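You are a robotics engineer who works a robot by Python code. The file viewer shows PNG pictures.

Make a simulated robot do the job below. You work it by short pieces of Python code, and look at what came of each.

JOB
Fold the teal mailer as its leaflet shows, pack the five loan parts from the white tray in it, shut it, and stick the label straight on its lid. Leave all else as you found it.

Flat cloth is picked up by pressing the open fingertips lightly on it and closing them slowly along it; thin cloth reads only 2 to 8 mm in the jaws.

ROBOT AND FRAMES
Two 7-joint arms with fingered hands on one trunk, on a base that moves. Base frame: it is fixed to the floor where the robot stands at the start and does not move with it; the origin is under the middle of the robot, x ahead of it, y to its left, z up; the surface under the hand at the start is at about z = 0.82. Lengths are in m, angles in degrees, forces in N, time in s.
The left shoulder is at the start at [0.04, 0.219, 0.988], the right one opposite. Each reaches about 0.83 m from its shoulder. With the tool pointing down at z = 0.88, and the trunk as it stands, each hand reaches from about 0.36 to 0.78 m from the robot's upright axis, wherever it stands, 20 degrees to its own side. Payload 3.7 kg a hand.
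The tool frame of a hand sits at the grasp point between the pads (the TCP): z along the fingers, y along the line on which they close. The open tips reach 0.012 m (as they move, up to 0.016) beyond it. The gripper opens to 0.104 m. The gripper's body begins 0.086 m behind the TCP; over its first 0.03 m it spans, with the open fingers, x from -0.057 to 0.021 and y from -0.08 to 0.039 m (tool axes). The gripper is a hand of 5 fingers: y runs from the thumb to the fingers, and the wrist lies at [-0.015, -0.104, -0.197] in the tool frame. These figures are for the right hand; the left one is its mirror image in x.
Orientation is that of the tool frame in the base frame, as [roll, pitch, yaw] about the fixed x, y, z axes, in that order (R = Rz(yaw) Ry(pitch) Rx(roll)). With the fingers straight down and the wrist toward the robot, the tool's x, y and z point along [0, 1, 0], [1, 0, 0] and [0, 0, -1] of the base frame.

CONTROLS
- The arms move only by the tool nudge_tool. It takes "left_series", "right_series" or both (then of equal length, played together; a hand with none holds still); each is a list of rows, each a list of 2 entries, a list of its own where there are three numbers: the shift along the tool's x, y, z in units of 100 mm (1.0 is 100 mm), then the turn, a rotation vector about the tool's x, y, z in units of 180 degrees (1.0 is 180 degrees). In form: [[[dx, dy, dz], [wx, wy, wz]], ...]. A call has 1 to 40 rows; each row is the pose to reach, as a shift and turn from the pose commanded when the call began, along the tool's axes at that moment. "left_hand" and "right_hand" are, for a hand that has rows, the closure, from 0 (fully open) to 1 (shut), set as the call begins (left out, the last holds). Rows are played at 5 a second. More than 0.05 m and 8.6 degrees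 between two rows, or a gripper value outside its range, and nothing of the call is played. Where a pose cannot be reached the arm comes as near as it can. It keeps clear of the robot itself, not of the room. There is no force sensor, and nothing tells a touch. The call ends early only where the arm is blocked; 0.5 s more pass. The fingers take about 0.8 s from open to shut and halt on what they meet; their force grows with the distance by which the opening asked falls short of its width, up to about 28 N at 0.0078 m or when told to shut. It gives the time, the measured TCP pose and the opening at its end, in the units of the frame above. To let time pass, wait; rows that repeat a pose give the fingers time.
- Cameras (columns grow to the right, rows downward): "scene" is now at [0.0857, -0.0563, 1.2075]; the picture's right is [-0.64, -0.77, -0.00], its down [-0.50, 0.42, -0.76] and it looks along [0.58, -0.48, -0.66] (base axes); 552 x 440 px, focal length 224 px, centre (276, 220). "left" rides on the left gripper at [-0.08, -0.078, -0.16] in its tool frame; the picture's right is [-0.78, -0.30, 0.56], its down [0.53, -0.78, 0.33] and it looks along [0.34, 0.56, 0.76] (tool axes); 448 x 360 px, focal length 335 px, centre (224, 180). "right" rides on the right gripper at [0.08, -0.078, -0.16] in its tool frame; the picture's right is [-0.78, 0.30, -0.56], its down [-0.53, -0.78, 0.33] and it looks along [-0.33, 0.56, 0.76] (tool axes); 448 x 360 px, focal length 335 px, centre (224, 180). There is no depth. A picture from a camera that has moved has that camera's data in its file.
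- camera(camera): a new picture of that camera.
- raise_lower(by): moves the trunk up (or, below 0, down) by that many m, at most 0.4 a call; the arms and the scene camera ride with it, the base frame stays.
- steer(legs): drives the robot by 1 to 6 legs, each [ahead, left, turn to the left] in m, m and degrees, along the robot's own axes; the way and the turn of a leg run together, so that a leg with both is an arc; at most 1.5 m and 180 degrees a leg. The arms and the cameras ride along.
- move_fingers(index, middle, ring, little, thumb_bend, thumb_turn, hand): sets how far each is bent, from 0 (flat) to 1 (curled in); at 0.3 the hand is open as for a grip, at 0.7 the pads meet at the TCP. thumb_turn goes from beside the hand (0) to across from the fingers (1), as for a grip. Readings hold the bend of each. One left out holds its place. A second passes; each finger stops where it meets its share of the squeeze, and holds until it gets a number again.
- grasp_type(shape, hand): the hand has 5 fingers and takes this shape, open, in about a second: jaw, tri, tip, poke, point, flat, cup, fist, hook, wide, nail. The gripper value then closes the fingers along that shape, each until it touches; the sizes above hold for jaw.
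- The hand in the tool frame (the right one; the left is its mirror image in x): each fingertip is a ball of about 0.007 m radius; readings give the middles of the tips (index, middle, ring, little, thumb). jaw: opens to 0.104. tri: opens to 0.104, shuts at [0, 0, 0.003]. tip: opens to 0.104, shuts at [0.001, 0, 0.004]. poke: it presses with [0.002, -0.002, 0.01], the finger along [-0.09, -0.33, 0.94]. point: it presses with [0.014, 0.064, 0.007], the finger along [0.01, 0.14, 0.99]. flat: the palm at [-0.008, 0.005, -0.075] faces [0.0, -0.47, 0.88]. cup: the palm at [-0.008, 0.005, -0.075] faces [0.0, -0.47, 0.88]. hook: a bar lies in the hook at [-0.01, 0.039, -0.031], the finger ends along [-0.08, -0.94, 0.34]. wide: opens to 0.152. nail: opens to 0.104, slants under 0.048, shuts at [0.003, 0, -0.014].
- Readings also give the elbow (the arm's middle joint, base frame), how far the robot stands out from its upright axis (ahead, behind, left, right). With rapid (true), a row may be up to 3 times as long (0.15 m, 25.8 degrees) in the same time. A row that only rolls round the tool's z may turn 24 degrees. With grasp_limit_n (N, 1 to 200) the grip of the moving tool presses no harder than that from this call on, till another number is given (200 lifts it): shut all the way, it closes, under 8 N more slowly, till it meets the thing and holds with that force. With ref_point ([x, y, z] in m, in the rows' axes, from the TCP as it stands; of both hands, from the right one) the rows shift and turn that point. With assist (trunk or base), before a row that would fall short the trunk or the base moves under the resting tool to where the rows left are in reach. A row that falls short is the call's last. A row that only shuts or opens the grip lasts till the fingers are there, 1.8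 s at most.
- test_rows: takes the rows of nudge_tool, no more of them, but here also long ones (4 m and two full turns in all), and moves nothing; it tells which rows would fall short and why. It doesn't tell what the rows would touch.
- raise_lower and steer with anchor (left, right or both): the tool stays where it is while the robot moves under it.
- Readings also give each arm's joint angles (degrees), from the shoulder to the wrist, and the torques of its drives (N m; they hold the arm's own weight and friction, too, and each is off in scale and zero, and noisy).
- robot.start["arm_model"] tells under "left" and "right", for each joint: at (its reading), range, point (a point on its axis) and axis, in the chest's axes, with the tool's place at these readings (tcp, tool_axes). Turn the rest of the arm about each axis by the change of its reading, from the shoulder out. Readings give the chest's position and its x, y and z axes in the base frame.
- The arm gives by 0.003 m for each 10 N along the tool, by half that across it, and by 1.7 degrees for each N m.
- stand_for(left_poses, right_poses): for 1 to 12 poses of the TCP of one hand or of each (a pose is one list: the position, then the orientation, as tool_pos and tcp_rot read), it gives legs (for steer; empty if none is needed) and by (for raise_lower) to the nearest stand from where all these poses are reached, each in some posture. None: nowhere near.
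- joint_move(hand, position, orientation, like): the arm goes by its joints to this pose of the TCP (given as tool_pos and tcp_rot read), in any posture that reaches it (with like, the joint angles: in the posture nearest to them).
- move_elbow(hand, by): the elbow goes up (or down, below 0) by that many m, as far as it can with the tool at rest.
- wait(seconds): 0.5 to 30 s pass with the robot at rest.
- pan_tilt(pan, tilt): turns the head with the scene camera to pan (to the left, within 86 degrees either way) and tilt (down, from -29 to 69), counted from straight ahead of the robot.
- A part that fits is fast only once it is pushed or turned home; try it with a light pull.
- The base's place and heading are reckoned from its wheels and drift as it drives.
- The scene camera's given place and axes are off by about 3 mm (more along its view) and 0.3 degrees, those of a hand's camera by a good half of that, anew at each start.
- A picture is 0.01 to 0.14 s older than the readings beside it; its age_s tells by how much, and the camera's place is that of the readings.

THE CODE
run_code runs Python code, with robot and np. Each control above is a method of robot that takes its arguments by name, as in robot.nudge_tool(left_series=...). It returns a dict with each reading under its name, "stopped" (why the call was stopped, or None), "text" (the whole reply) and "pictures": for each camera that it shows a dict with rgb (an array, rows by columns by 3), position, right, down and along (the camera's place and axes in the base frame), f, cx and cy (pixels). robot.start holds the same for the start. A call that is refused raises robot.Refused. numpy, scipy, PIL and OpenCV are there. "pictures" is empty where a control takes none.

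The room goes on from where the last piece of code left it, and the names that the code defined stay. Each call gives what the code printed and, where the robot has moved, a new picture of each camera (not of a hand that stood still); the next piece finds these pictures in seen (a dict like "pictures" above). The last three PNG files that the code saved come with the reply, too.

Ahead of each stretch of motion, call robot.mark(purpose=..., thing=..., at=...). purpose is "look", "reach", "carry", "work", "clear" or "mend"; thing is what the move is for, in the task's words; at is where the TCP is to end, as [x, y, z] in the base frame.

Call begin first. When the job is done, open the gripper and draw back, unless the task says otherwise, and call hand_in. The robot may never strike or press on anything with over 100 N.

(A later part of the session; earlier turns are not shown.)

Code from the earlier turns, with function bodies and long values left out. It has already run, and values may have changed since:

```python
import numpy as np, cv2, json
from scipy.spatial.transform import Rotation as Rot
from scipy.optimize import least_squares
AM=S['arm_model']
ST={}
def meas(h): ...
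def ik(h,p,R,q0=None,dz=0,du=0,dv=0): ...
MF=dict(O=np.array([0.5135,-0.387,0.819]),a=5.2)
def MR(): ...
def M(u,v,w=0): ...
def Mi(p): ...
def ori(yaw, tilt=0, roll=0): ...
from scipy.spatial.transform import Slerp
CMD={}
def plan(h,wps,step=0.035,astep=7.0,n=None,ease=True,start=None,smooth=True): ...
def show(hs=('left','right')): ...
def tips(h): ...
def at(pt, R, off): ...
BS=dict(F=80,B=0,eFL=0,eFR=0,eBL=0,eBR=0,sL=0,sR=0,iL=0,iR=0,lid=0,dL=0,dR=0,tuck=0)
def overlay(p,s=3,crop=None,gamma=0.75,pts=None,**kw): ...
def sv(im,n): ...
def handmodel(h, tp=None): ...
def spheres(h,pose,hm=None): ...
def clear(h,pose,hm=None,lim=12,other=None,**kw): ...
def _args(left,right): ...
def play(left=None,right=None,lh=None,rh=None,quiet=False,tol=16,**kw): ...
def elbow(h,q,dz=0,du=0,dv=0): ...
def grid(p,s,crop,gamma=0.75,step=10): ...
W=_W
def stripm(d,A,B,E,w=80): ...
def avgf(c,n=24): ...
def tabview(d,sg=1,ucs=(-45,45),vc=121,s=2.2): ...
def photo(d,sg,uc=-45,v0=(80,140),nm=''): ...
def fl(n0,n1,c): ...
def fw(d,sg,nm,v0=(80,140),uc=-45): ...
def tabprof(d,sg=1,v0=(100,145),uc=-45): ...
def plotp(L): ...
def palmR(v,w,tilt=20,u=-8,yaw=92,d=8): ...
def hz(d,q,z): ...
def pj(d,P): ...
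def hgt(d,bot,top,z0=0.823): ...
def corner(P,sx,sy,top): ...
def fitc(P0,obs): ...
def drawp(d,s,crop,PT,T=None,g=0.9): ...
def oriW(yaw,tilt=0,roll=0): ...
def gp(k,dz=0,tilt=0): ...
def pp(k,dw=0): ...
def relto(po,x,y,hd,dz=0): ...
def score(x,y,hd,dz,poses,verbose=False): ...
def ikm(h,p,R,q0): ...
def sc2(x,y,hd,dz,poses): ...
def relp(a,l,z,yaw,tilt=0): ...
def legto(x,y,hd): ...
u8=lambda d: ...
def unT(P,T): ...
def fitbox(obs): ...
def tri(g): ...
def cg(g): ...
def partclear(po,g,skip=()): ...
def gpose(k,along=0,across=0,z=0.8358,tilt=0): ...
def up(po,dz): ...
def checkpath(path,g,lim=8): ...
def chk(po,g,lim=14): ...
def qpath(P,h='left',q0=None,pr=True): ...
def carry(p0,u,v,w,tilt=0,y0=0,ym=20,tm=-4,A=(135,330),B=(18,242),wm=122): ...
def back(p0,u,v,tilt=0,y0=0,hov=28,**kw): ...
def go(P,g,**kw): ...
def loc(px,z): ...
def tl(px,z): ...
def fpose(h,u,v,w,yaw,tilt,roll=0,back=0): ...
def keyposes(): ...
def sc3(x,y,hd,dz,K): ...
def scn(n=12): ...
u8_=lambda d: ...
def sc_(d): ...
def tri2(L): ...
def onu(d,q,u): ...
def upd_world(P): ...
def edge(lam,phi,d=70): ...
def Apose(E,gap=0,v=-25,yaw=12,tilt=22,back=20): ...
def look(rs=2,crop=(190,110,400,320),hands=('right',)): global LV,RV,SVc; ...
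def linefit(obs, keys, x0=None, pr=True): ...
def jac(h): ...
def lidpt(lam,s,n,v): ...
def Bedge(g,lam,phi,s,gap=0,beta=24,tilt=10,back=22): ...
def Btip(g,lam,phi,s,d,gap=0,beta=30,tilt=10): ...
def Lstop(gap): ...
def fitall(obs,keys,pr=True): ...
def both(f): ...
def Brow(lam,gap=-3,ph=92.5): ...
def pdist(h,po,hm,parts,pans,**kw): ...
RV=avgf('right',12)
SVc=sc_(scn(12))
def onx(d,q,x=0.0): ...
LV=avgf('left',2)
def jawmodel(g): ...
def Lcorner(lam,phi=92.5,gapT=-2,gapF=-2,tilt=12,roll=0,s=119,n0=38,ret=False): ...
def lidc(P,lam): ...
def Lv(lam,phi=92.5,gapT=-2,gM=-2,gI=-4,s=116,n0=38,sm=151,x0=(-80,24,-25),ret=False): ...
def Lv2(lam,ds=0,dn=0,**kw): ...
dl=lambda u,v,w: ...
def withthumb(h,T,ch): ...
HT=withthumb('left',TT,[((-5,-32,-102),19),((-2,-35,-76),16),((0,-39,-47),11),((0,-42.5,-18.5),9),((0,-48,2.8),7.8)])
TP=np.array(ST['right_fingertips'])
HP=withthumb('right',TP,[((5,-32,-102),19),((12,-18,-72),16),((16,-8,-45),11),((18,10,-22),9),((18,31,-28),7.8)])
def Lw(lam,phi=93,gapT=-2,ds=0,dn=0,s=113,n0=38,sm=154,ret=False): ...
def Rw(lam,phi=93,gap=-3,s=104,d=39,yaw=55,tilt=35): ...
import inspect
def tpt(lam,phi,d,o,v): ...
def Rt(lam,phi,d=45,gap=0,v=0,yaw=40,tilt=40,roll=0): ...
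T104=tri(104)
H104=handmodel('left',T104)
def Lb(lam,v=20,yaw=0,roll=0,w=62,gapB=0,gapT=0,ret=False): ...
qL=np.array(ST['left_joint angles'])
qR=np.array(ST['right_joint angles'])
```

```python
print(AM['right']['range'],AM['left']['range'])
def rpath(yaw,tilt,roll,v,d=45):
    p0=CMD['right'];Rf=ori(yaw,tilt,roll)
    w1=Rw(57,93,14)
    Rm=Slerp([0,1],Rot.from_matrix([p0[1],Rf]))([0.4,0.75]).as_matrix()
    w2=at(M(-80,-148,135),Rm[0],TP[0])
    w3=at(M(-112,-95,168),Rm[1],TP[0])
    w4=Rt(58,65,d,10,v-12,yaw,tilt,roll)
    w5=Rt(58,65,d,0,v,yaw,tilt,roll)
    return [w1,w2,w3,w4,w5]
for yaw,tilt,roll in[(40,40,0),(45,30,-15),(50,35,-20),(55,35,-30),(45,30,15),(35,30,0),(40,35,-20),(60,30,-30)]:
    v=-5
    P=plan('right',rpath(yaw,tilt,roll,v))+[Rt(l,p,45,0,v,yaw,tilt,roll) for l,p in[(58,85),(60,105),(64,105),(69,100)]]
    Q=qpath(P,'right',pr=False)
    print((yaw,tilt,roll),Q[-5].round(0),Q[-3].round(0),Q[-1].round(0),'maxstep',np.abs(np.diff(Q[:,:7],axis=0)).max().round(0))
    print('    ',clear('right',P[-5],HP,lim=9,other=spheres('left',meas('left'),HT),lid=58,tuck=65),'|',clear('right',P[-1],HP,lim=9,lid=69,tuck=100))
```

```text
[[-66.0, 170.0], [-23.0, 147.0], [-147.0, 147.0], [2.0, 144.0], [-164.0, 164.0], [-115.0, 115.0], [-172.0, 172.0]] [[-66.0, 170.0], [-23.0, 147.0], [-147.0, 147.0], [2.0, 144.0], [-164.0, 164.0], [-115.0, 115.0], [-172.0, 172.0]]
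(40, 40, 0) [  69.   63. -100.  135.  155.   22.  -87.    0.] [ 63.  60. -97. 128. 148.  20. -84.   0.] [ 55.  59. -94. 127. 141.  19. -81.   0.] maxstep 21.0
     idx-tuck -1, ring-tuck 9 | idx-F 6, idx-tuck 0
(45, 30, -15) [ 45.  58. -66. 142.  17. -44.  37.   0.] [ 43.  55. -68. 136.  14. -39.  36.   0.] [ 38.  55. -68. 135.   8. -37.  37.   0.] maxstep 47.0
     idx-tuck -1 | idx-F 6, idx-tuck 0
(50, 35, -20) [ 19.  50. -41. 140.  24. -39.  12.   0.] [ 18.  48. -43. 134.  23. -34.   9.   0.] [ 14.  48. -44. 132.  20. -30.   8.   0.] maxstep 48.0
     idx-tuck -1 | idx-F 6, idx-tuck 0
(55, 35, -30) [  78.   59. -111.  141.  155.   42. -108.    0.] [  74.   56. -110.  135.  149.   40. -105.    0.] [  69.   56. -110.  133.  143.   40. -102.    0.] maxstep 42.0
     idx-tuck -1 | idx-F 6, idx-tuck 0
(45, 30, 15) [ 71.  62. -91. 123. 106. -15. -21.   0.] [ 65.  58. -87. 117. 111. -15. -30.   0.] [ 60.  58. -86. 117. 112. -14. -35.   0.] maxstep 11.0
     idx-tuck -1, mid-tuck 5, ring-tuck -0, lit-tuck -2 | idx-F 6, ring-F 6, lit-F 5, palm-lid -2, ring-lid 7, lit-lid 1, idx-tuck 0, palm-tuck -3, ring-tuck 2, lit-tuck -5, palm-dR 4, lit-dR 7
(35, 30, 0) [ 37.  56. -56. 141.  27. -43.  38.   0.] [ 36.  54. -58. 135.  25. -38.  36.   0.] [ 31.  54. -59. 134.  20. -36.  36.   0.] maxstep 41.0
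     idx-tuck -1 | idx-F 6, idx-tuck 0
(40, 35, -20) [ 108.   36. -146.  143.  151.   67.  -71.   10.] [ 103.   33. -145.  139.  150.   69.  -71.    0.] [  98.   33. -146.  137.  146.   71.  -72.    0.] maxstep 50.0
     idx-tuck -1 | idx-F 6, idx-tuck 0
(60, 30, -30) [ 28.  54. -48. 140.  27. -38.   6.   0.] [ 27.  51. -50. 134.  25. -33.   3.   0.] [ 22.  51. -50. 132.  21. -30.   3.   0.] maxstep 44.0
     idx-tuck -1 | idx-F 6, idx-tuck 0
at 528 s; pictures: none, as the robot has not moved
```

```python
RA=dict(v=10,yaw=42,tilt=37,roll=0)
def rpath(d=45,**k):
    p0=CMD['right'];Rf=ori(k['yaw'],k['tilt'],k['roll'])
    w1=Rw(57,93,12)
    Rm=Slerp([0,1],Rot.from_matrix([p0[1],Rf]))([0.5,0.95]).as_matrix()
    w2=at(M(-88,-146,135),Rm[0],TP[0])
    w3=at(M(-112,-85,168),Rm[1],TP[0])
    k2=dict(k);k2['v']-=14
    return [w1,w2,w3,Rt(58,65,d,12,**k2),Rt(58,65,d,0,**k)]
PR=plan('right',rpath(**RA),step=0.033)
for po in PR: print(Mi(po[0]+po[1]@TP[0]).round(0),clear('right',po,HP,lim=9,other=spheres('left',meas('left'),HT),lid=58,tuck=65,dR=90))
print(robot.test_rows(**_args(None,PR))['text'])
for l,p in[(58,85),(60,105),(64,105),(69,100)]: print(clear('right',Rt(l,p,45,0,**RA),HP,lid=l,tuck=p))
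def lpath(v=10,yaw=-8):
    p0=CMD['left'];F=Lb(58,v,yaw,0,gapB=1,gapT=1)
    Rm=Slerp([0,1],Rot.from_matrix([p0[1],F[1]]))([0.04,0.3,0.6,0.9]).as_matrix()
    w1=at(M(-30,137,122),Rm[0],T104[4])
    w2=at(M(-22,122,178),Rm[1],T104[4])
    w3=at(M(-8,65,192),Rm[2],T104[4])
    w4=at(M(6,v+8,178),Rm[3],T104[4])
    w5=(F[0]+MR()@np.array([5,0,10])/1000,F[1])
    return [w1,w2,w3,w4,w5,F]
PL=plan('left',lpath(),step=0.033,astep=7.3)
for po in PL: print(Mi(po[0]+po[1]@T104[4]).round(0),Mi(po[0]+po[1]@T104[0]).round(0),clear('left',po,H104,lim=9,other=spheres('right',PR[-1],HP),lid=56,tuck=67,dL=90))
print(robot.test_rows(**_args(PL,None))['text'])
```

```text
[ -30. -136.  104.] 
[ -50. -144.  114.] 
[ -79. -146.  129.] 
[ -97. -140.  143.] 
[-109. -115.  159.] 
[-112.  -86.  168.] 
[-109.  -60.  167.] 
[-106.  -32.  163.] 
[-102.   -8.  157.] 
[-95.  10. 146.] idx-tuck -1
every row is in reach
right fingertips at the last pose, as now bent (base frame): [[0.319, -0.473, 0.964], [0.28, -0.557, 0.968], [0.289, -0.572, 0.971], [0.296, -0.581, 0.974], [0.29, -0.503, 0.967]]
idx-tuck -0
idx-tuck 0
idx-tuck 0
idx-F 6, idx-tuck 0
[-30. 137. 122.] [-51.  44. 194.] 
[-30. 138. 136.] [-42.  40. 203.] 
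[-28. 136. 148.] [-31.  35. 210.] 
[-27. 133. 160.] [-20.  28. 215.] 
[-25. 129. 170.] [ -8.  21. 218.] 
[-23. 124. 177.] [  5.  15. 217.] 
[-20. 117. 181.] [ 17.   8. 212.] 
[-18. 107. 185.] [ 29.  -1. 206.] 
[-15.  95. 187.] [ 41. -10. 199.] 
[-12.  82. 189.] [ 52. -18. 190.] 
[ -9.  71. 191.] [ 62. -24. 182.] 
[ -7.  61. 193.] [ 71. -27. 173.] 
[ -4.  52. 193.] [ 79. -28. 163.] 
[ -1.  42. 192.] [ 86. -29. 152.] 
[  2.  33. 189.] [ 91. -29. 141.] 
[  4.  26. 185.] [ 95. -27. 128.] 
[  6.  19. 180.] [ 97. -23. 116.] 
[  7.  18. 171.] [ 97. -15. 101.] 
[  8.  21. 158.] [97. -3. 82.] idx-B 7, idx-lid 7
[  4.  20. 141.] [91.  1. 62.] idx-B 2, mid-B 3, idx-lid 7, th-lid -4
every row is in reach
left fingertips at the last pose, as now bent (base frame): [[0.493, -0.451, 0.892], [0.493, -0.434, 0.892], [0.489, -0.418, 0.972], [0.492, -0.406, 0.977], [0.42, -0.443, 0.955]]
at 528 s; pictures: scene
```

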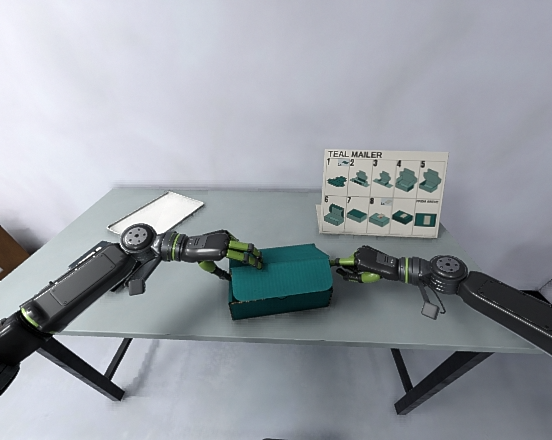

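```python
robot.mark(purpose='reach',thing="mailer's tuck flap",at=[float(x) for x in PR[-1][0]])
p0=CMD['left'];l1=(p0[0]-p0[1][:,1]*0.006,p0[1])
play(left=[l1],right=PR,lh=cg(92))
look(hands=('right','left'))
print(tips('left').round(0),tips('right').round(0))
```

```text
left M [-38.7  89.1 138.2] err [0.4 0.1 2. ] aerr 0.6 gap 0.0936 q [39.6, 51.9, -40.4, 102.1, 130.2, -55.8, -73.5] tq [9.28, 5.37, 7.06, 3.8, 0.74, 0.44, -0.15]
right M [-121.7  -34.4  106.9] err [ 0.6 -0.1 -0.6] aerr 0.3 gap 0.0 q [35.9, 56.7, -58.8, 135.7, 28.5, -27.1, 31.6] tq [7.61, 3.96, 5.41, 2.69, -0.23, 1.09, -0.01]
[[-57.  49. 169.]
 [-40.  46. 171.]
 [-10. 126. 178.]
 [  1. 128. 182.]
 [-29. 126. 101.]] [[ -93.    9.  145.]
 [-145.  -68.  149.]
 [-140.  -83.  151.]
 [-133.  -94.  154.]
 [-128.  -16.  147.]]
at 531 s; pictures: scene, right, left, s.png, r.png, l.png
```

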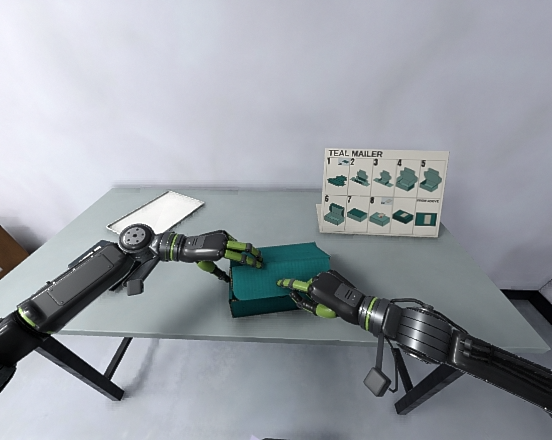

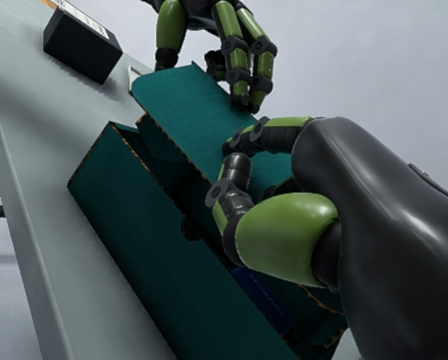

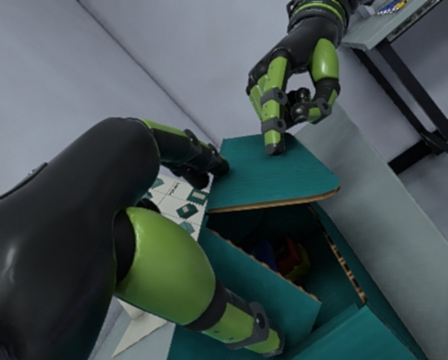

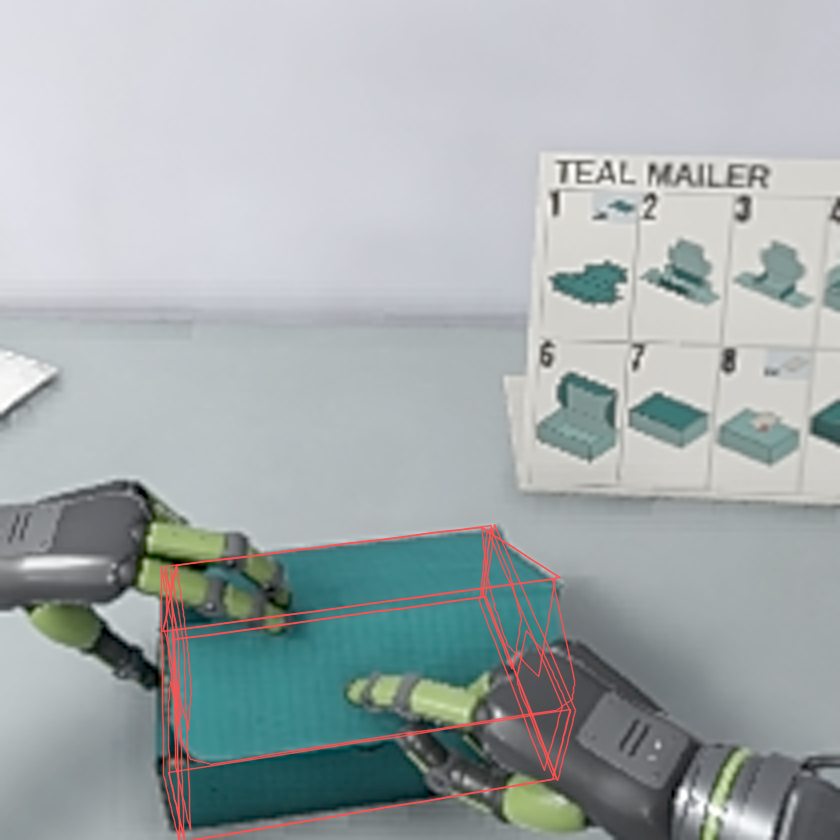

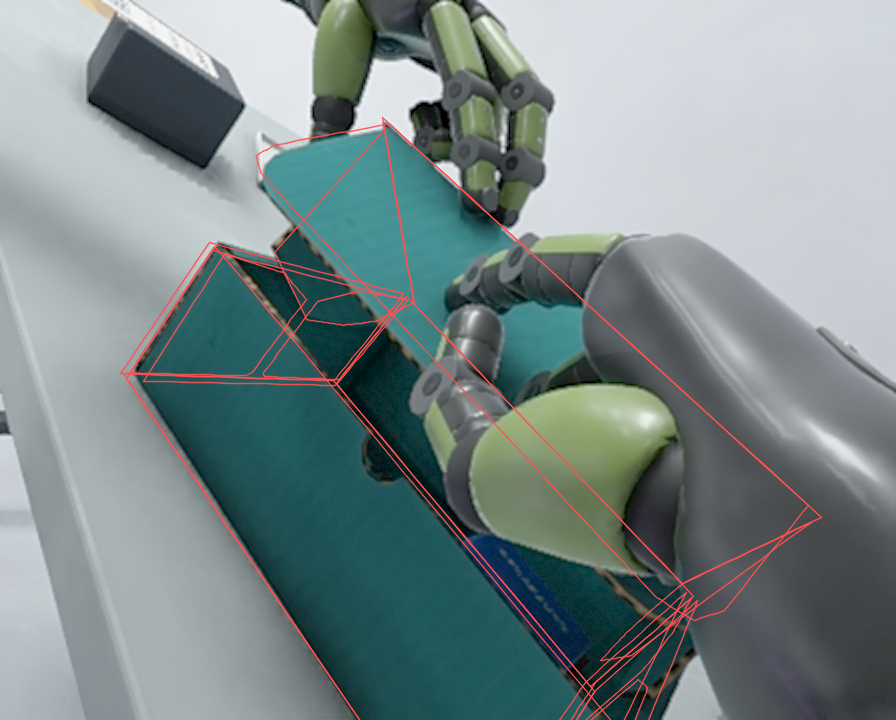

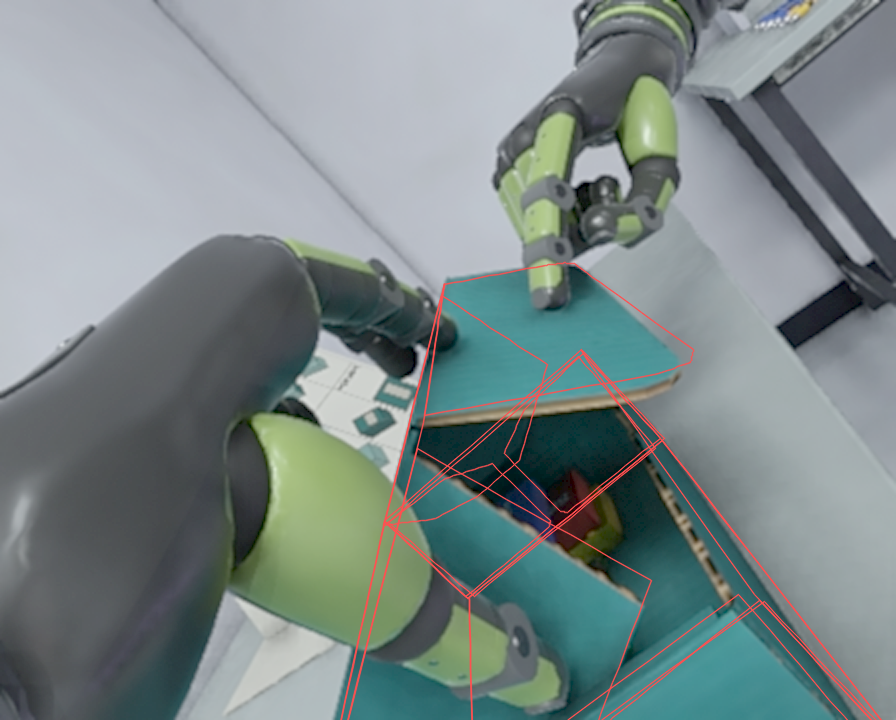

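```python
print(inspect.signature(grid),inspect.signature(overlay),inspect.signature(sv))
from PIL import Image,ImageDraw
def zoom(d,crop,s,name,gam=0.55,ov=False):
    a=np.asarray(u8_(d)['rgb'],float)/255
    x0,y0,x1,y1=crop;im=Image.fromarray((a[y0:y1,x0:x1]**gam*255).astype('uint8')).resize(((x1-x0)*s,(y1-y0)*s),Image.BICUBIC)
    D=ImageDraw.Draw(im);st=10 if s>=6 else 20
    for x in range(-(-x0//st)*st,x1,st): D.line([((x-x0+.5)*s,0),((x-x0+.5)*s,6)],fill='yellow');D.text(((x-x0+.5)*s+2,6),str(x),fill='yellow')
    for y in range(-(-y0//st)*st,y1,st): D.line([(0,(y-y0+.5)*s),(6,(y-y0+.5)*s)],fill='yellow');D.text((8,(y-y0+.5)*s-5),str(y),fill='yellow')
    im.save(name)
zoom(RV,(50,40,290,280),4,'a.png');zoom(LV,(190,120,448,360),4,'b.png');zoom(SVc,(215,230,345,330),8,'c.png')
```

```text
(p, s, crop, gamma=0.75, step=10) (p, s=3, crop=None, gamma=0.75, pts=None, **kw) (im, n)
at 531 s; pictures: a.png, b.png, c.png
```

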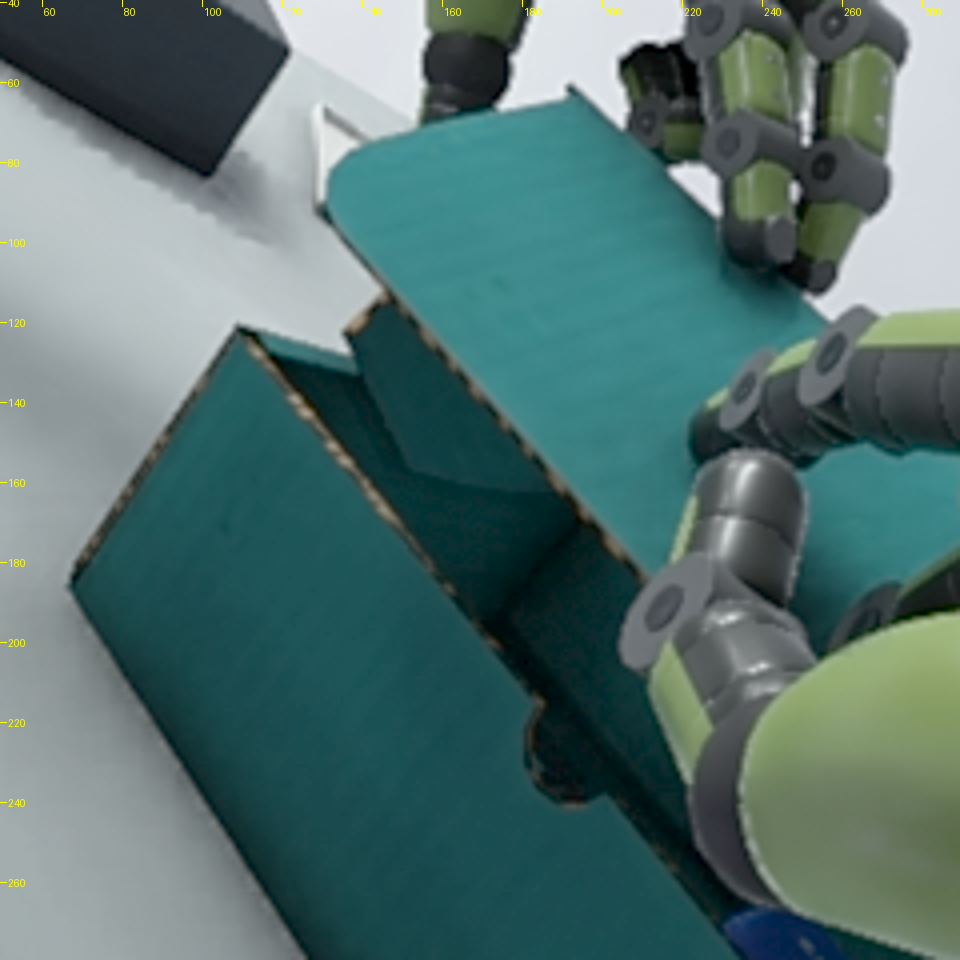

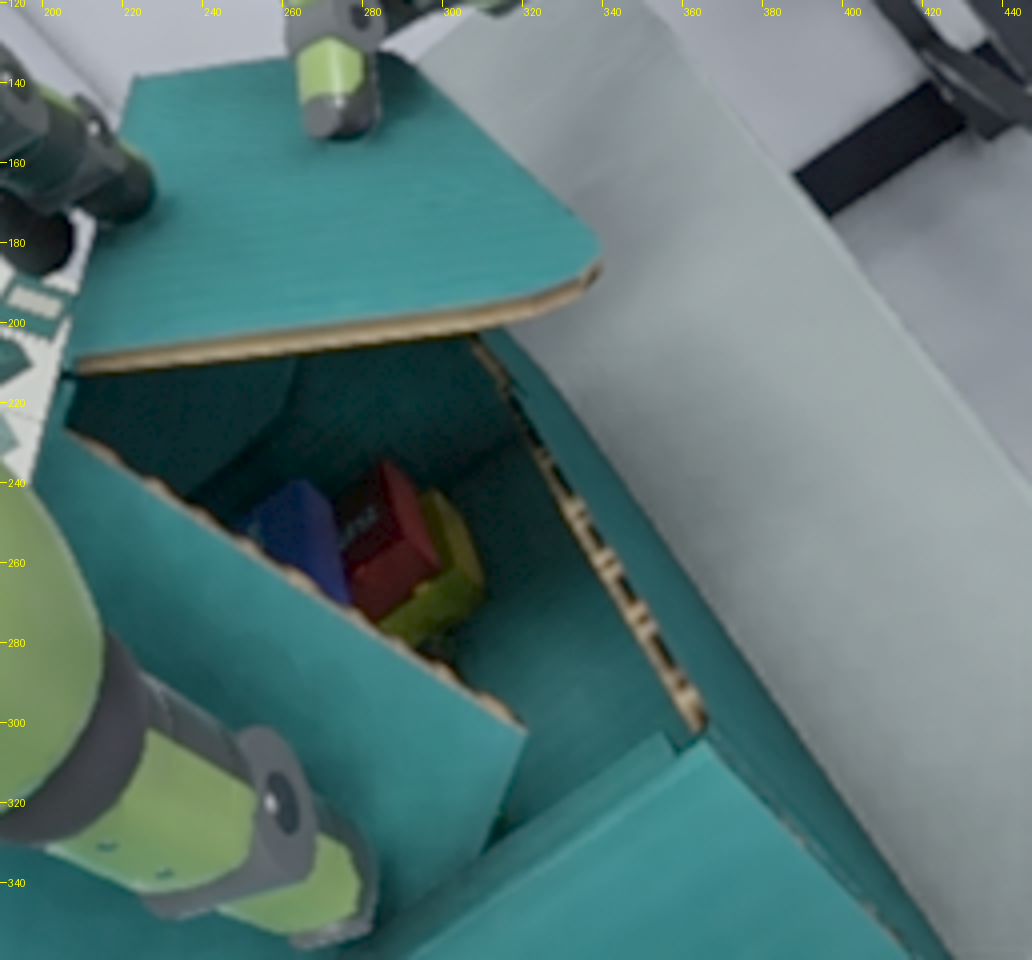

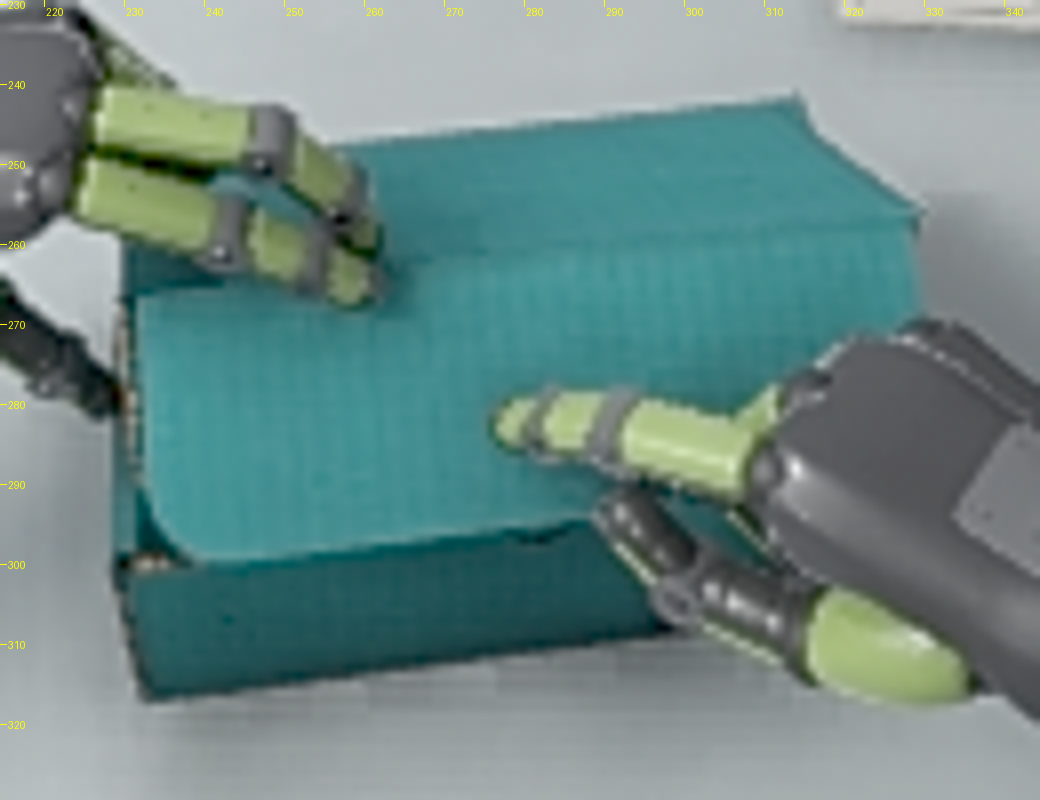

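```python
obs=[(RV,(-83.5,125,80),(108.5,120.5)),(RV,(-83.5,125,0),(66,185.5)),(RV,(-83.5,125,0),(-83.5,-125,0),(126,279)),
(RV,(-83.5,125,80),(-83.5,-125,80),(183,215)),(RV,(-83.5,125,80),(-83.5,-125,80),(233,277)),(RV,(-82,0,80),(193.5,226)),
(RV,'lid',1,1,(192,61.5)),(RV,'tuck',3,4,(160,126)),(RV,'tuck',3,4,(207,180)),(RV,'dL',2,2,(135.5,122.5)),
(LV,(-83.5,125.4,80),(366,304)),(LV,(-82,120,80),(-82,-120,80),(364,300)),(LV,(-82,120,80),(-82,-120,80),(308,204)),
(LV,'tuck',0,0,(208,211)),(LV,'tuck',0,1,(300,200.5)),(LV,'tuck',7,7,(223.5,139)),(LV,'dL',2,2,(320,302)),
(SVc,(-83.5,125,0),(232.5,316.8)),(SVc,(-83.5,125,80),(229,301)),(SVc,'lid',2,2,(329,256)),(SVc,(83.5,-125,80),(314,241.5))]
fitall(obs,['du','dv','da','lid','tuck','dL']);print(MF)
print(tips('left').round(0),tips('right').round(0), tpt(BS['lid'],BS['tuck'],45,8.4,10))
```

```text
{'du': 1.9, 'dv': -4.1, 'da': -2.1, 'lid': 58.4, 'tuck': 68.1, 'dL': 87.8} [ 1.1  1.5 -1.5  2.8 -2.4  1.2  1.2  1.6  0.5  2.9  1.6  1.1  2.2  1.8  2.1  6.1  2.2 -0.7 -1.3 -0.6  1.9 -2.4  1.   1.4  1.7  1.5  2.6  2.5  1.9  0.4  2.5 -0.4  2.5 -0.2]
{'O': array([ 0.41446974, -0.47113895,  0.82      ]), 'a': np.float64(7.034622693418097)}
[[-60.  51. 169.]
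 [-43.  49. 171.]
 [-16. 130. 178.]
 [ -5. 133. 182.]
 [-35. 130. 101.]] [[ -95.   10.  145.]
 [-144.  -68.  149.]
 [-138.  -83.  151.]
 [-131.  -94.  154.]
 [-129.  -16.  147.]] [-94.42243954  10.         142.69852646]
at 531 s; pictures: none, as the robot has not moved
```

```python
PL=plan('left',lpath(),step=0.033,astep=7.3)
for po in PL: 
    c=clear('left',po,H104,lim=7,other=spheres('right',meas('right'),HP),lid=57.5,tuck=66,dL=88)
    if c: print(Mi(po[0]+po[1]@T104[4]).round(0),Mi(po[0]+po[1]@T104[0]).round(0),c)
robot.mark(purpose='reach',thing="mailer's back wall and lid",at=[float(x) for x in PL[-1][0]])
play(left=PL,lh=0.0)
look(hands=('right','left'))
print(tips('left').round(0),tips('right').round(0))
```

```text
[  4.  20. 141.] [92.  1. 62.] idx-B 2, mid-B 3, th-lid -1
left M [ 50.5  15.  105.4] err [-0.1 -0.9  1.9] aerr 0.3 gap 0.0978 q [88.6, 8.6, -85.4, 50.7, 88.3, -94.3, 45.0] tq [15.6, 0.95, 6.06, 1.67, 0.01, 0.04, -0.19]
[[ 92.  -0.  64.]
 [ 94.  18.  64.]
 [ 84.  36. 152.]
 [ 88.  47. 157.]
 [  4.  21. 144.]] [[ -96.   10.  144.]
 [-145.  -69.  148.]
 [-138.  -84.  150.]
 [-132.  -95.  153.]
 [-130.  -16.  147.]]
at 539 s; pictures: scene, right, left, s.png, r.png, l.png
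```

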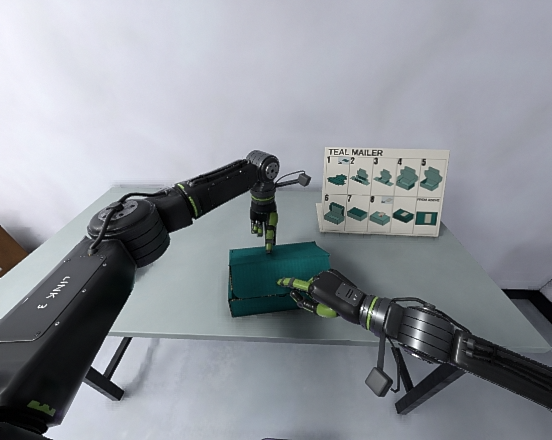

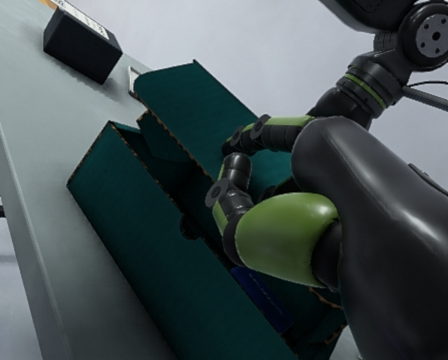

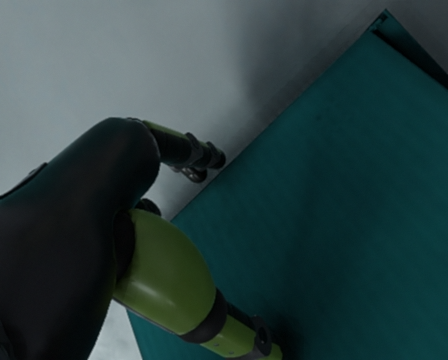

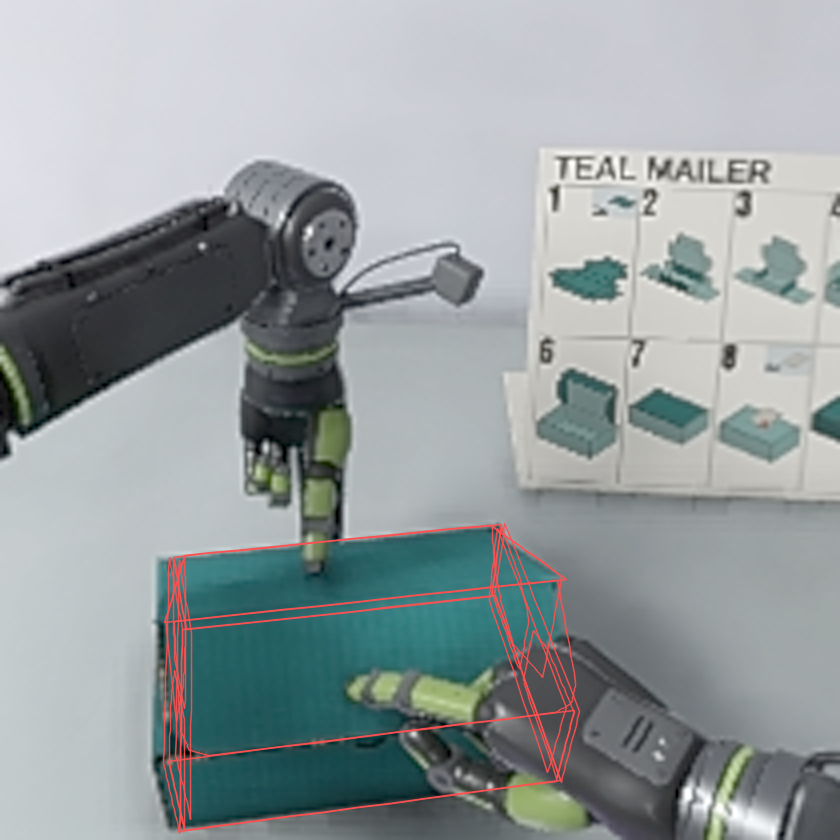

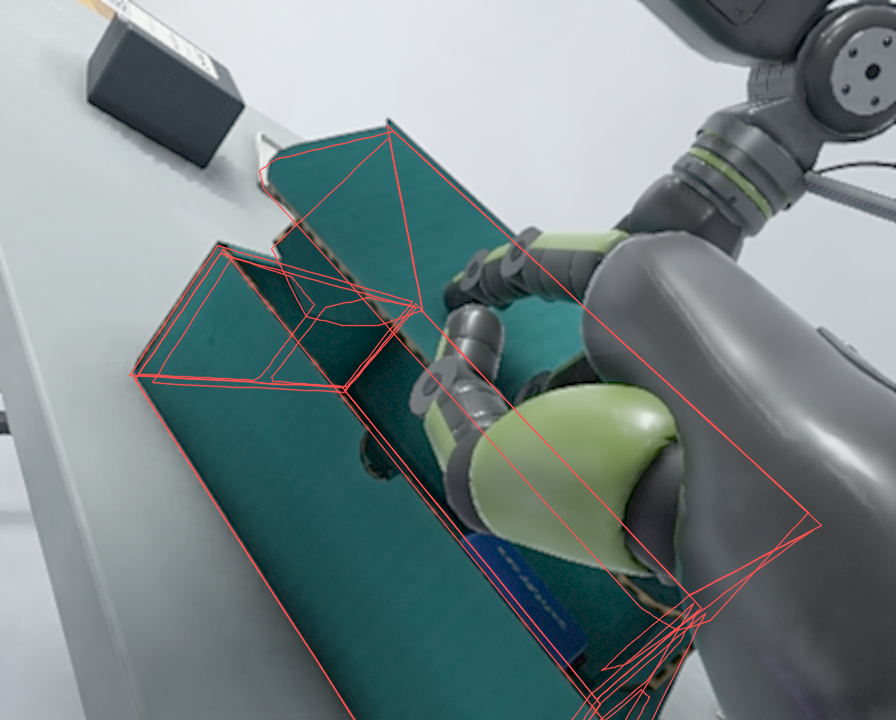

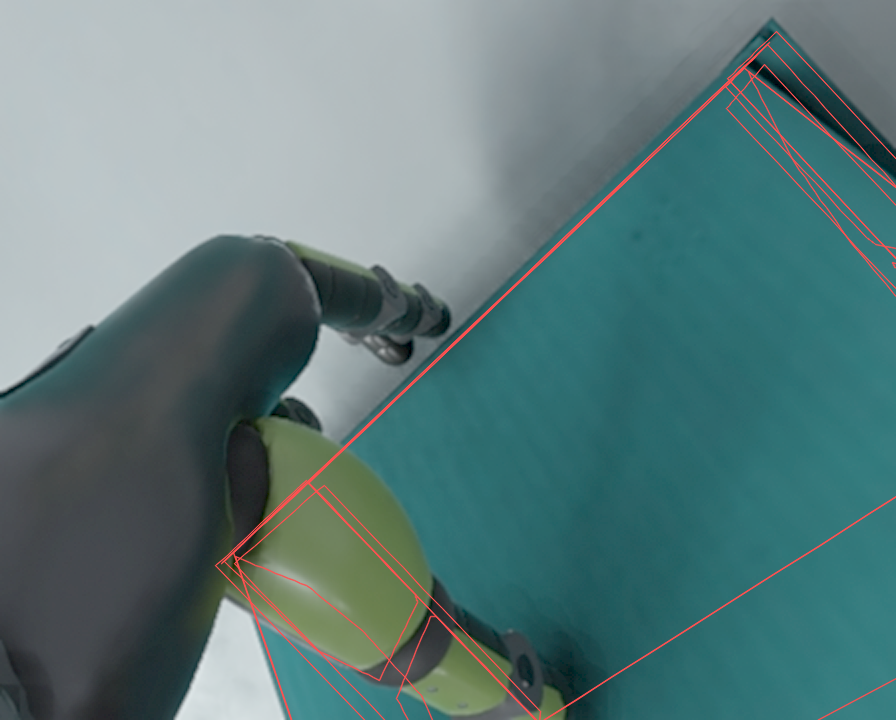

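```python
def shu(po,du=0,dw=0,dv=0): return (po[0]+MR()@np.array([du,dv,dw])/1000,po[1])
wp=[shu(Rt(58,80,45,-1.5,**RA),1),shu(Rt(58.5,92,44,-3,**RA),2),shu(Rt(59,104,43,-4,**RA),3)]
PR=plan('right',wp,step=0.007)
robot.mark(purpose='work',thing="mailer's tuck flap",at=[float(x) for x in PR[-1][0]])
play(right=PR)
show(['left'])
look(hands=('right','left'))
print(tips('left').round(0),tips('right').round(0))
```

```text
right M [-95.9 -36.2  83.3] err [-0.7 -1.9  0.5] aerr 0.6 gap 0.0 q [35.3, 53.0, -59.8, 129.9, 25.4, -25.4, 31.5] tq [9.04, 3.91, 5.9, 0.93, -0.5, 0.11, 0.02]
left M [ 51.1  15.  105.6] err [ 0.4 -0.9  2.1] aerr 0.6 gap 0.0966 q [88.7, 8.6, -85.4, 50.6, 88.2, -94.2, 44.9] tq [15.38, 0.41, 5.93, 1.99, 0.43, -0.35, -0.24]
[[ 94.  -1.  67.]
 [ 95.  18.  64.]
 [ 84.  36. 152.]
 [ 88.  47. 157.]
 [  5.  21. 142.]] [[ -69.    9.  122.]
 [-120.  -70.  125.]
 [-114.  -85.  127.]
 [-107.  -96.  130.]
 [-103.  -17.  124.]]
at 543 s; pictures: scene, right, s.png, r.png, l.png
```

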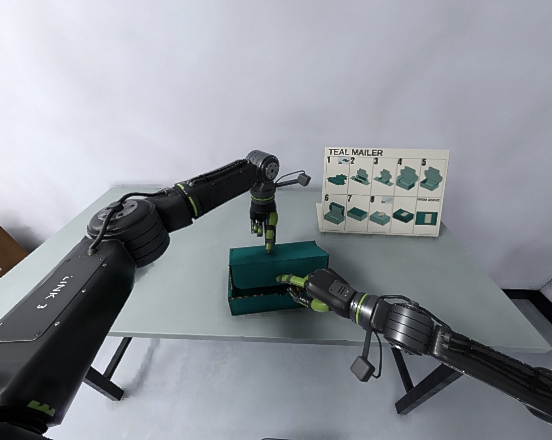

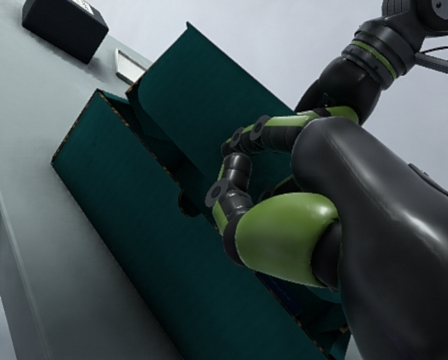

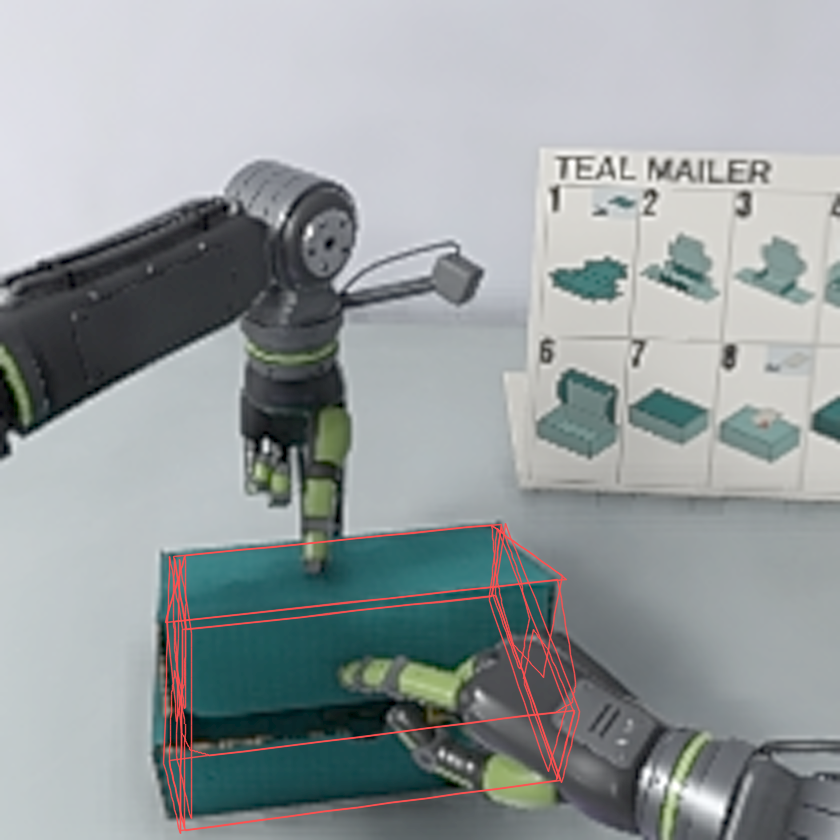

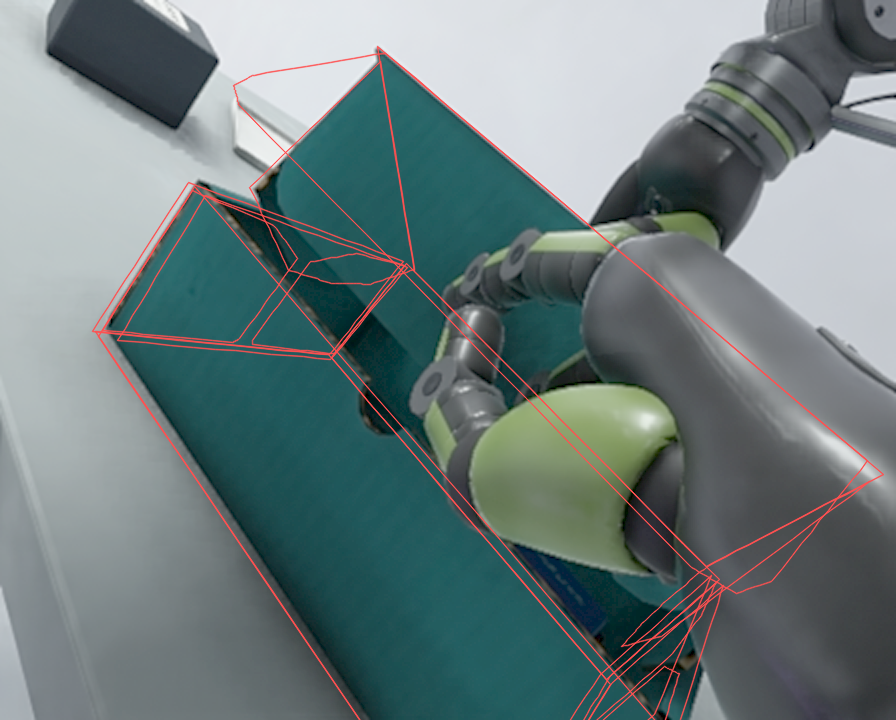

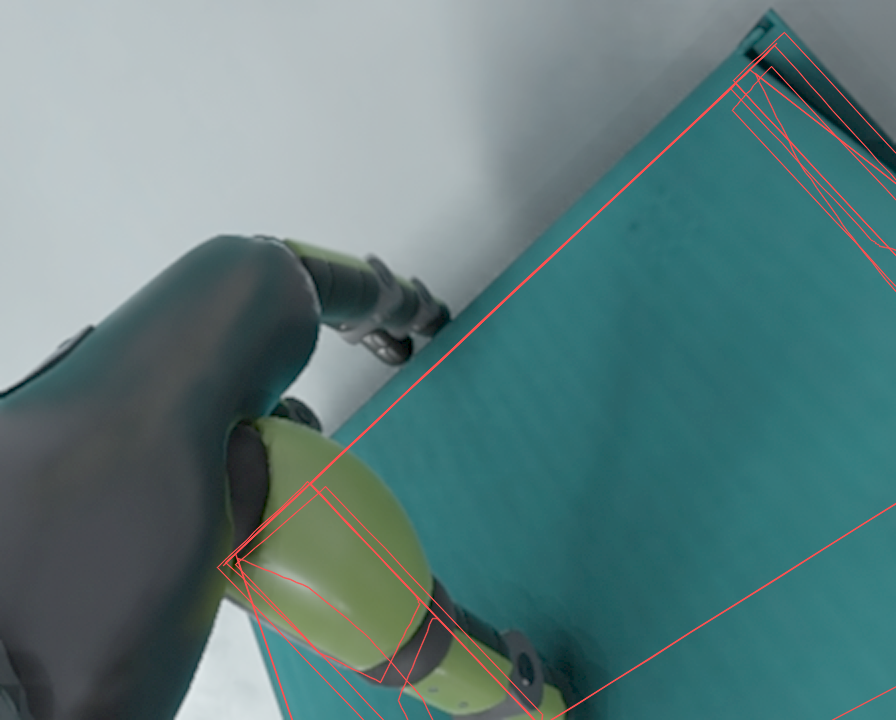

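```python
zoom(RV,(40,10,280,250),4,'a.png',0.45);zoom(RV,(230,240,390,360),6,'b.png',0.4);zoom(SVc,(215,230,345,330),8,'c.png')
```

```text
at 543 s; pictures: a.png, b.png, c.png
```

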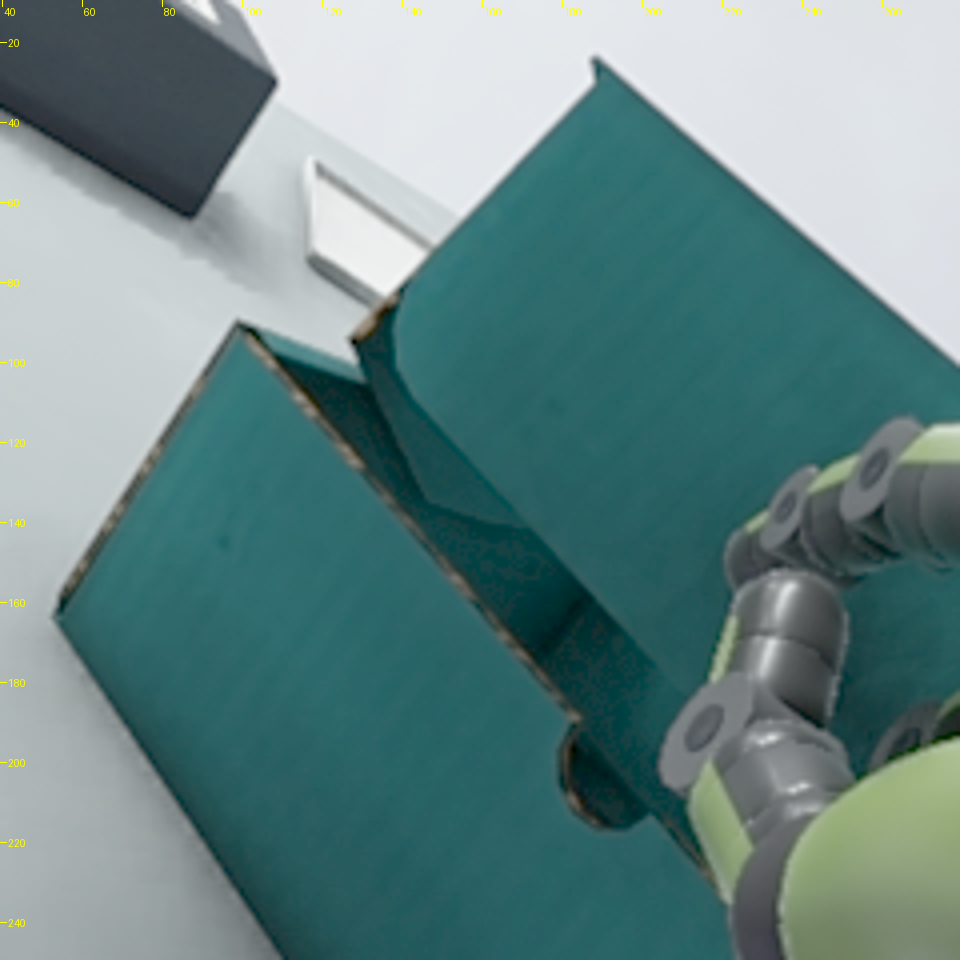

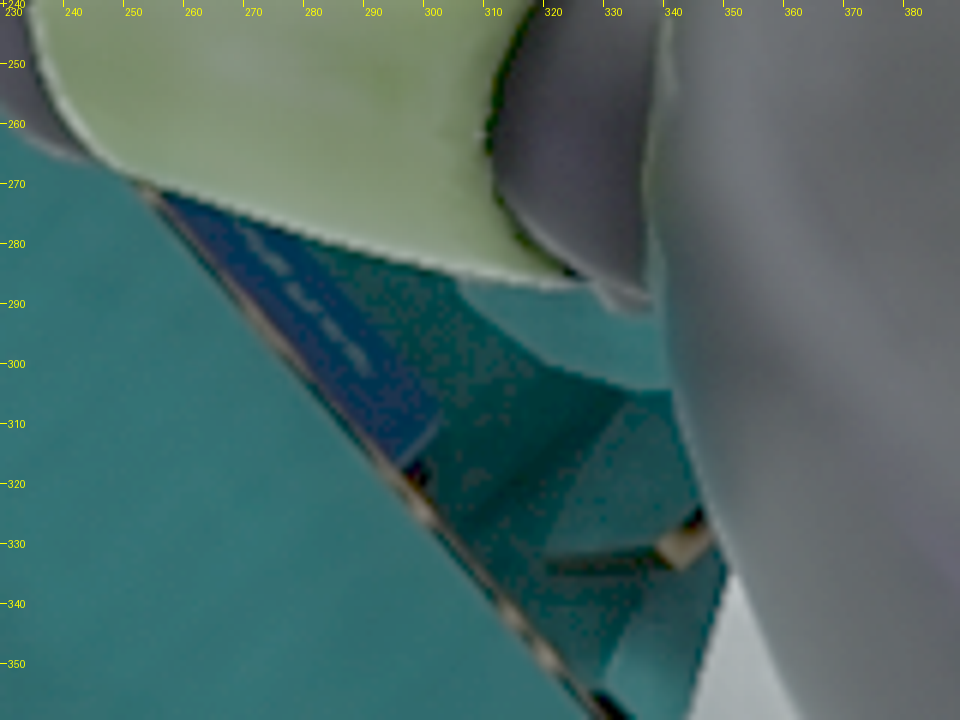

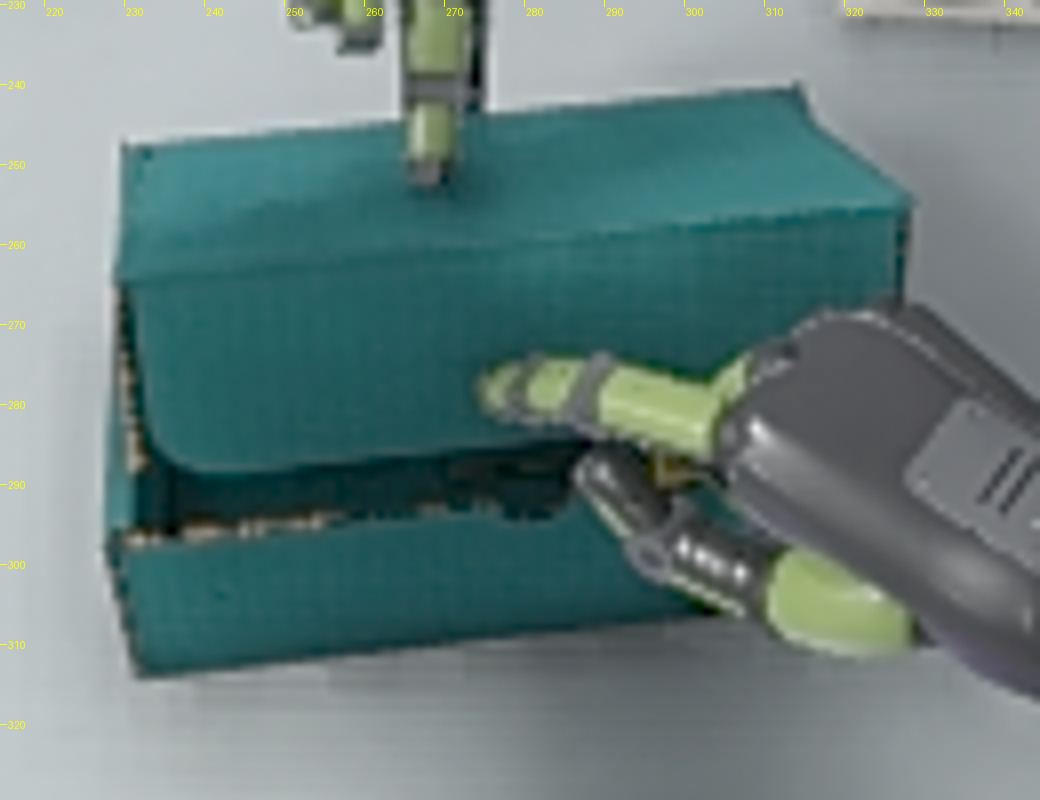

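```python
BS['tuck']=104
obs=[(RV,(-83.5,125,80),(98.5,89.5)),(RV,(-83.5,125,0),(52.5,163)),(RV,(-83.5,125,0),(-83.5,-125,0),(111,249)),
(RV,(-82,125,80),(-82,-125,80),(183,188.5)),(RV,(-82,125,80),(-82,-125,80),(300,324.5)),(RV,(-82,0,80),(193,200.5)),
(RV,'lid',1,1,(188,24)),(RV,'lid',1,2,(278,100)),(RV,'tuck',3,4,(170,140)),(RV,'tuck',3,4,(203,175)),(RV,'tuck',3,4,(307,289)),(RV,'tuck',0,1,(150,70)),(RV,'dL',2,2,(127,94)),
(LV,(83.5,-125.4,80),(386,4)),(LV,(83.5,125,80),(83.5,-125,80),(165,216)),
(SVc,(-83.5,125,0),(231.8,314)),(SVc,(-83.5,125,80),(228,297.5)),(SVc,'lid',2,2,(328.5,254.7)),(SVc,'lid',1,1,(228.6,264)),(SVc,(83.5,-125,80),(314,240.2)),(SVc,(83.5,125,80),(229.7,247.5)),
(SVc,'tuck',3,4,(245,288)),(SVc,'tuck',3,4,(280,285)),(SVc,(-82,125,80),(-82,-125,80),(245,295.3))]
fitall(obs,['du','dv','da','lid','tuck','dL']);print(MF)
print(tips('left').round(0),tips('right').round(0), edge(BS['lid'],BS['tuck']),edge(64.3,BS['tuck']))
print(Mi(CMD['right'][0]+CMD['right'][1]@TP[0]))
```

```text
{'du': 6.1, 'dv': 3.0, 'da': -0.8, 'lid': 59.4, 'tuck': 104.0, 'dL': 85.8} [ 0.8  0.5 -1.6  1.2 -2.3  1.5  1.4  0.7 -2.   1.2  3.4 -2.3  1.6  0.9  0.8  0.4 -0.5  0.4 -0.3  3.5  1.1  1.5  1.8  1.   0.3  1.1 -0.4  1.5 -0.1  1.7 -0.8  2.  -0.6 -1.  -0.3 -0.1]
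{'O': array([ 0.4205965 , -0.46818769,  0.82      ]), 'a': np.float64(6.228152829864586)}
[[ 87.  -2.  67.]
 [ 88.  17.  64.]
 [ 77.  35. 152.]
 [ 81.  46. 157.]
 [ -1.  19. 142.]] [[ -76.    6.  122.]
 [-125.  -74.  125.]
 [-119.  -88.  127.]
 [-113. -100.  130.]
 [-109.  -21.  124.]] [-74.67639318  93.45826938] [-75.29560648  79.91226148]
[-74.4141286    6.77457591 121.55638491]
at 543 s; pictures: none, as the robot has not moved
```

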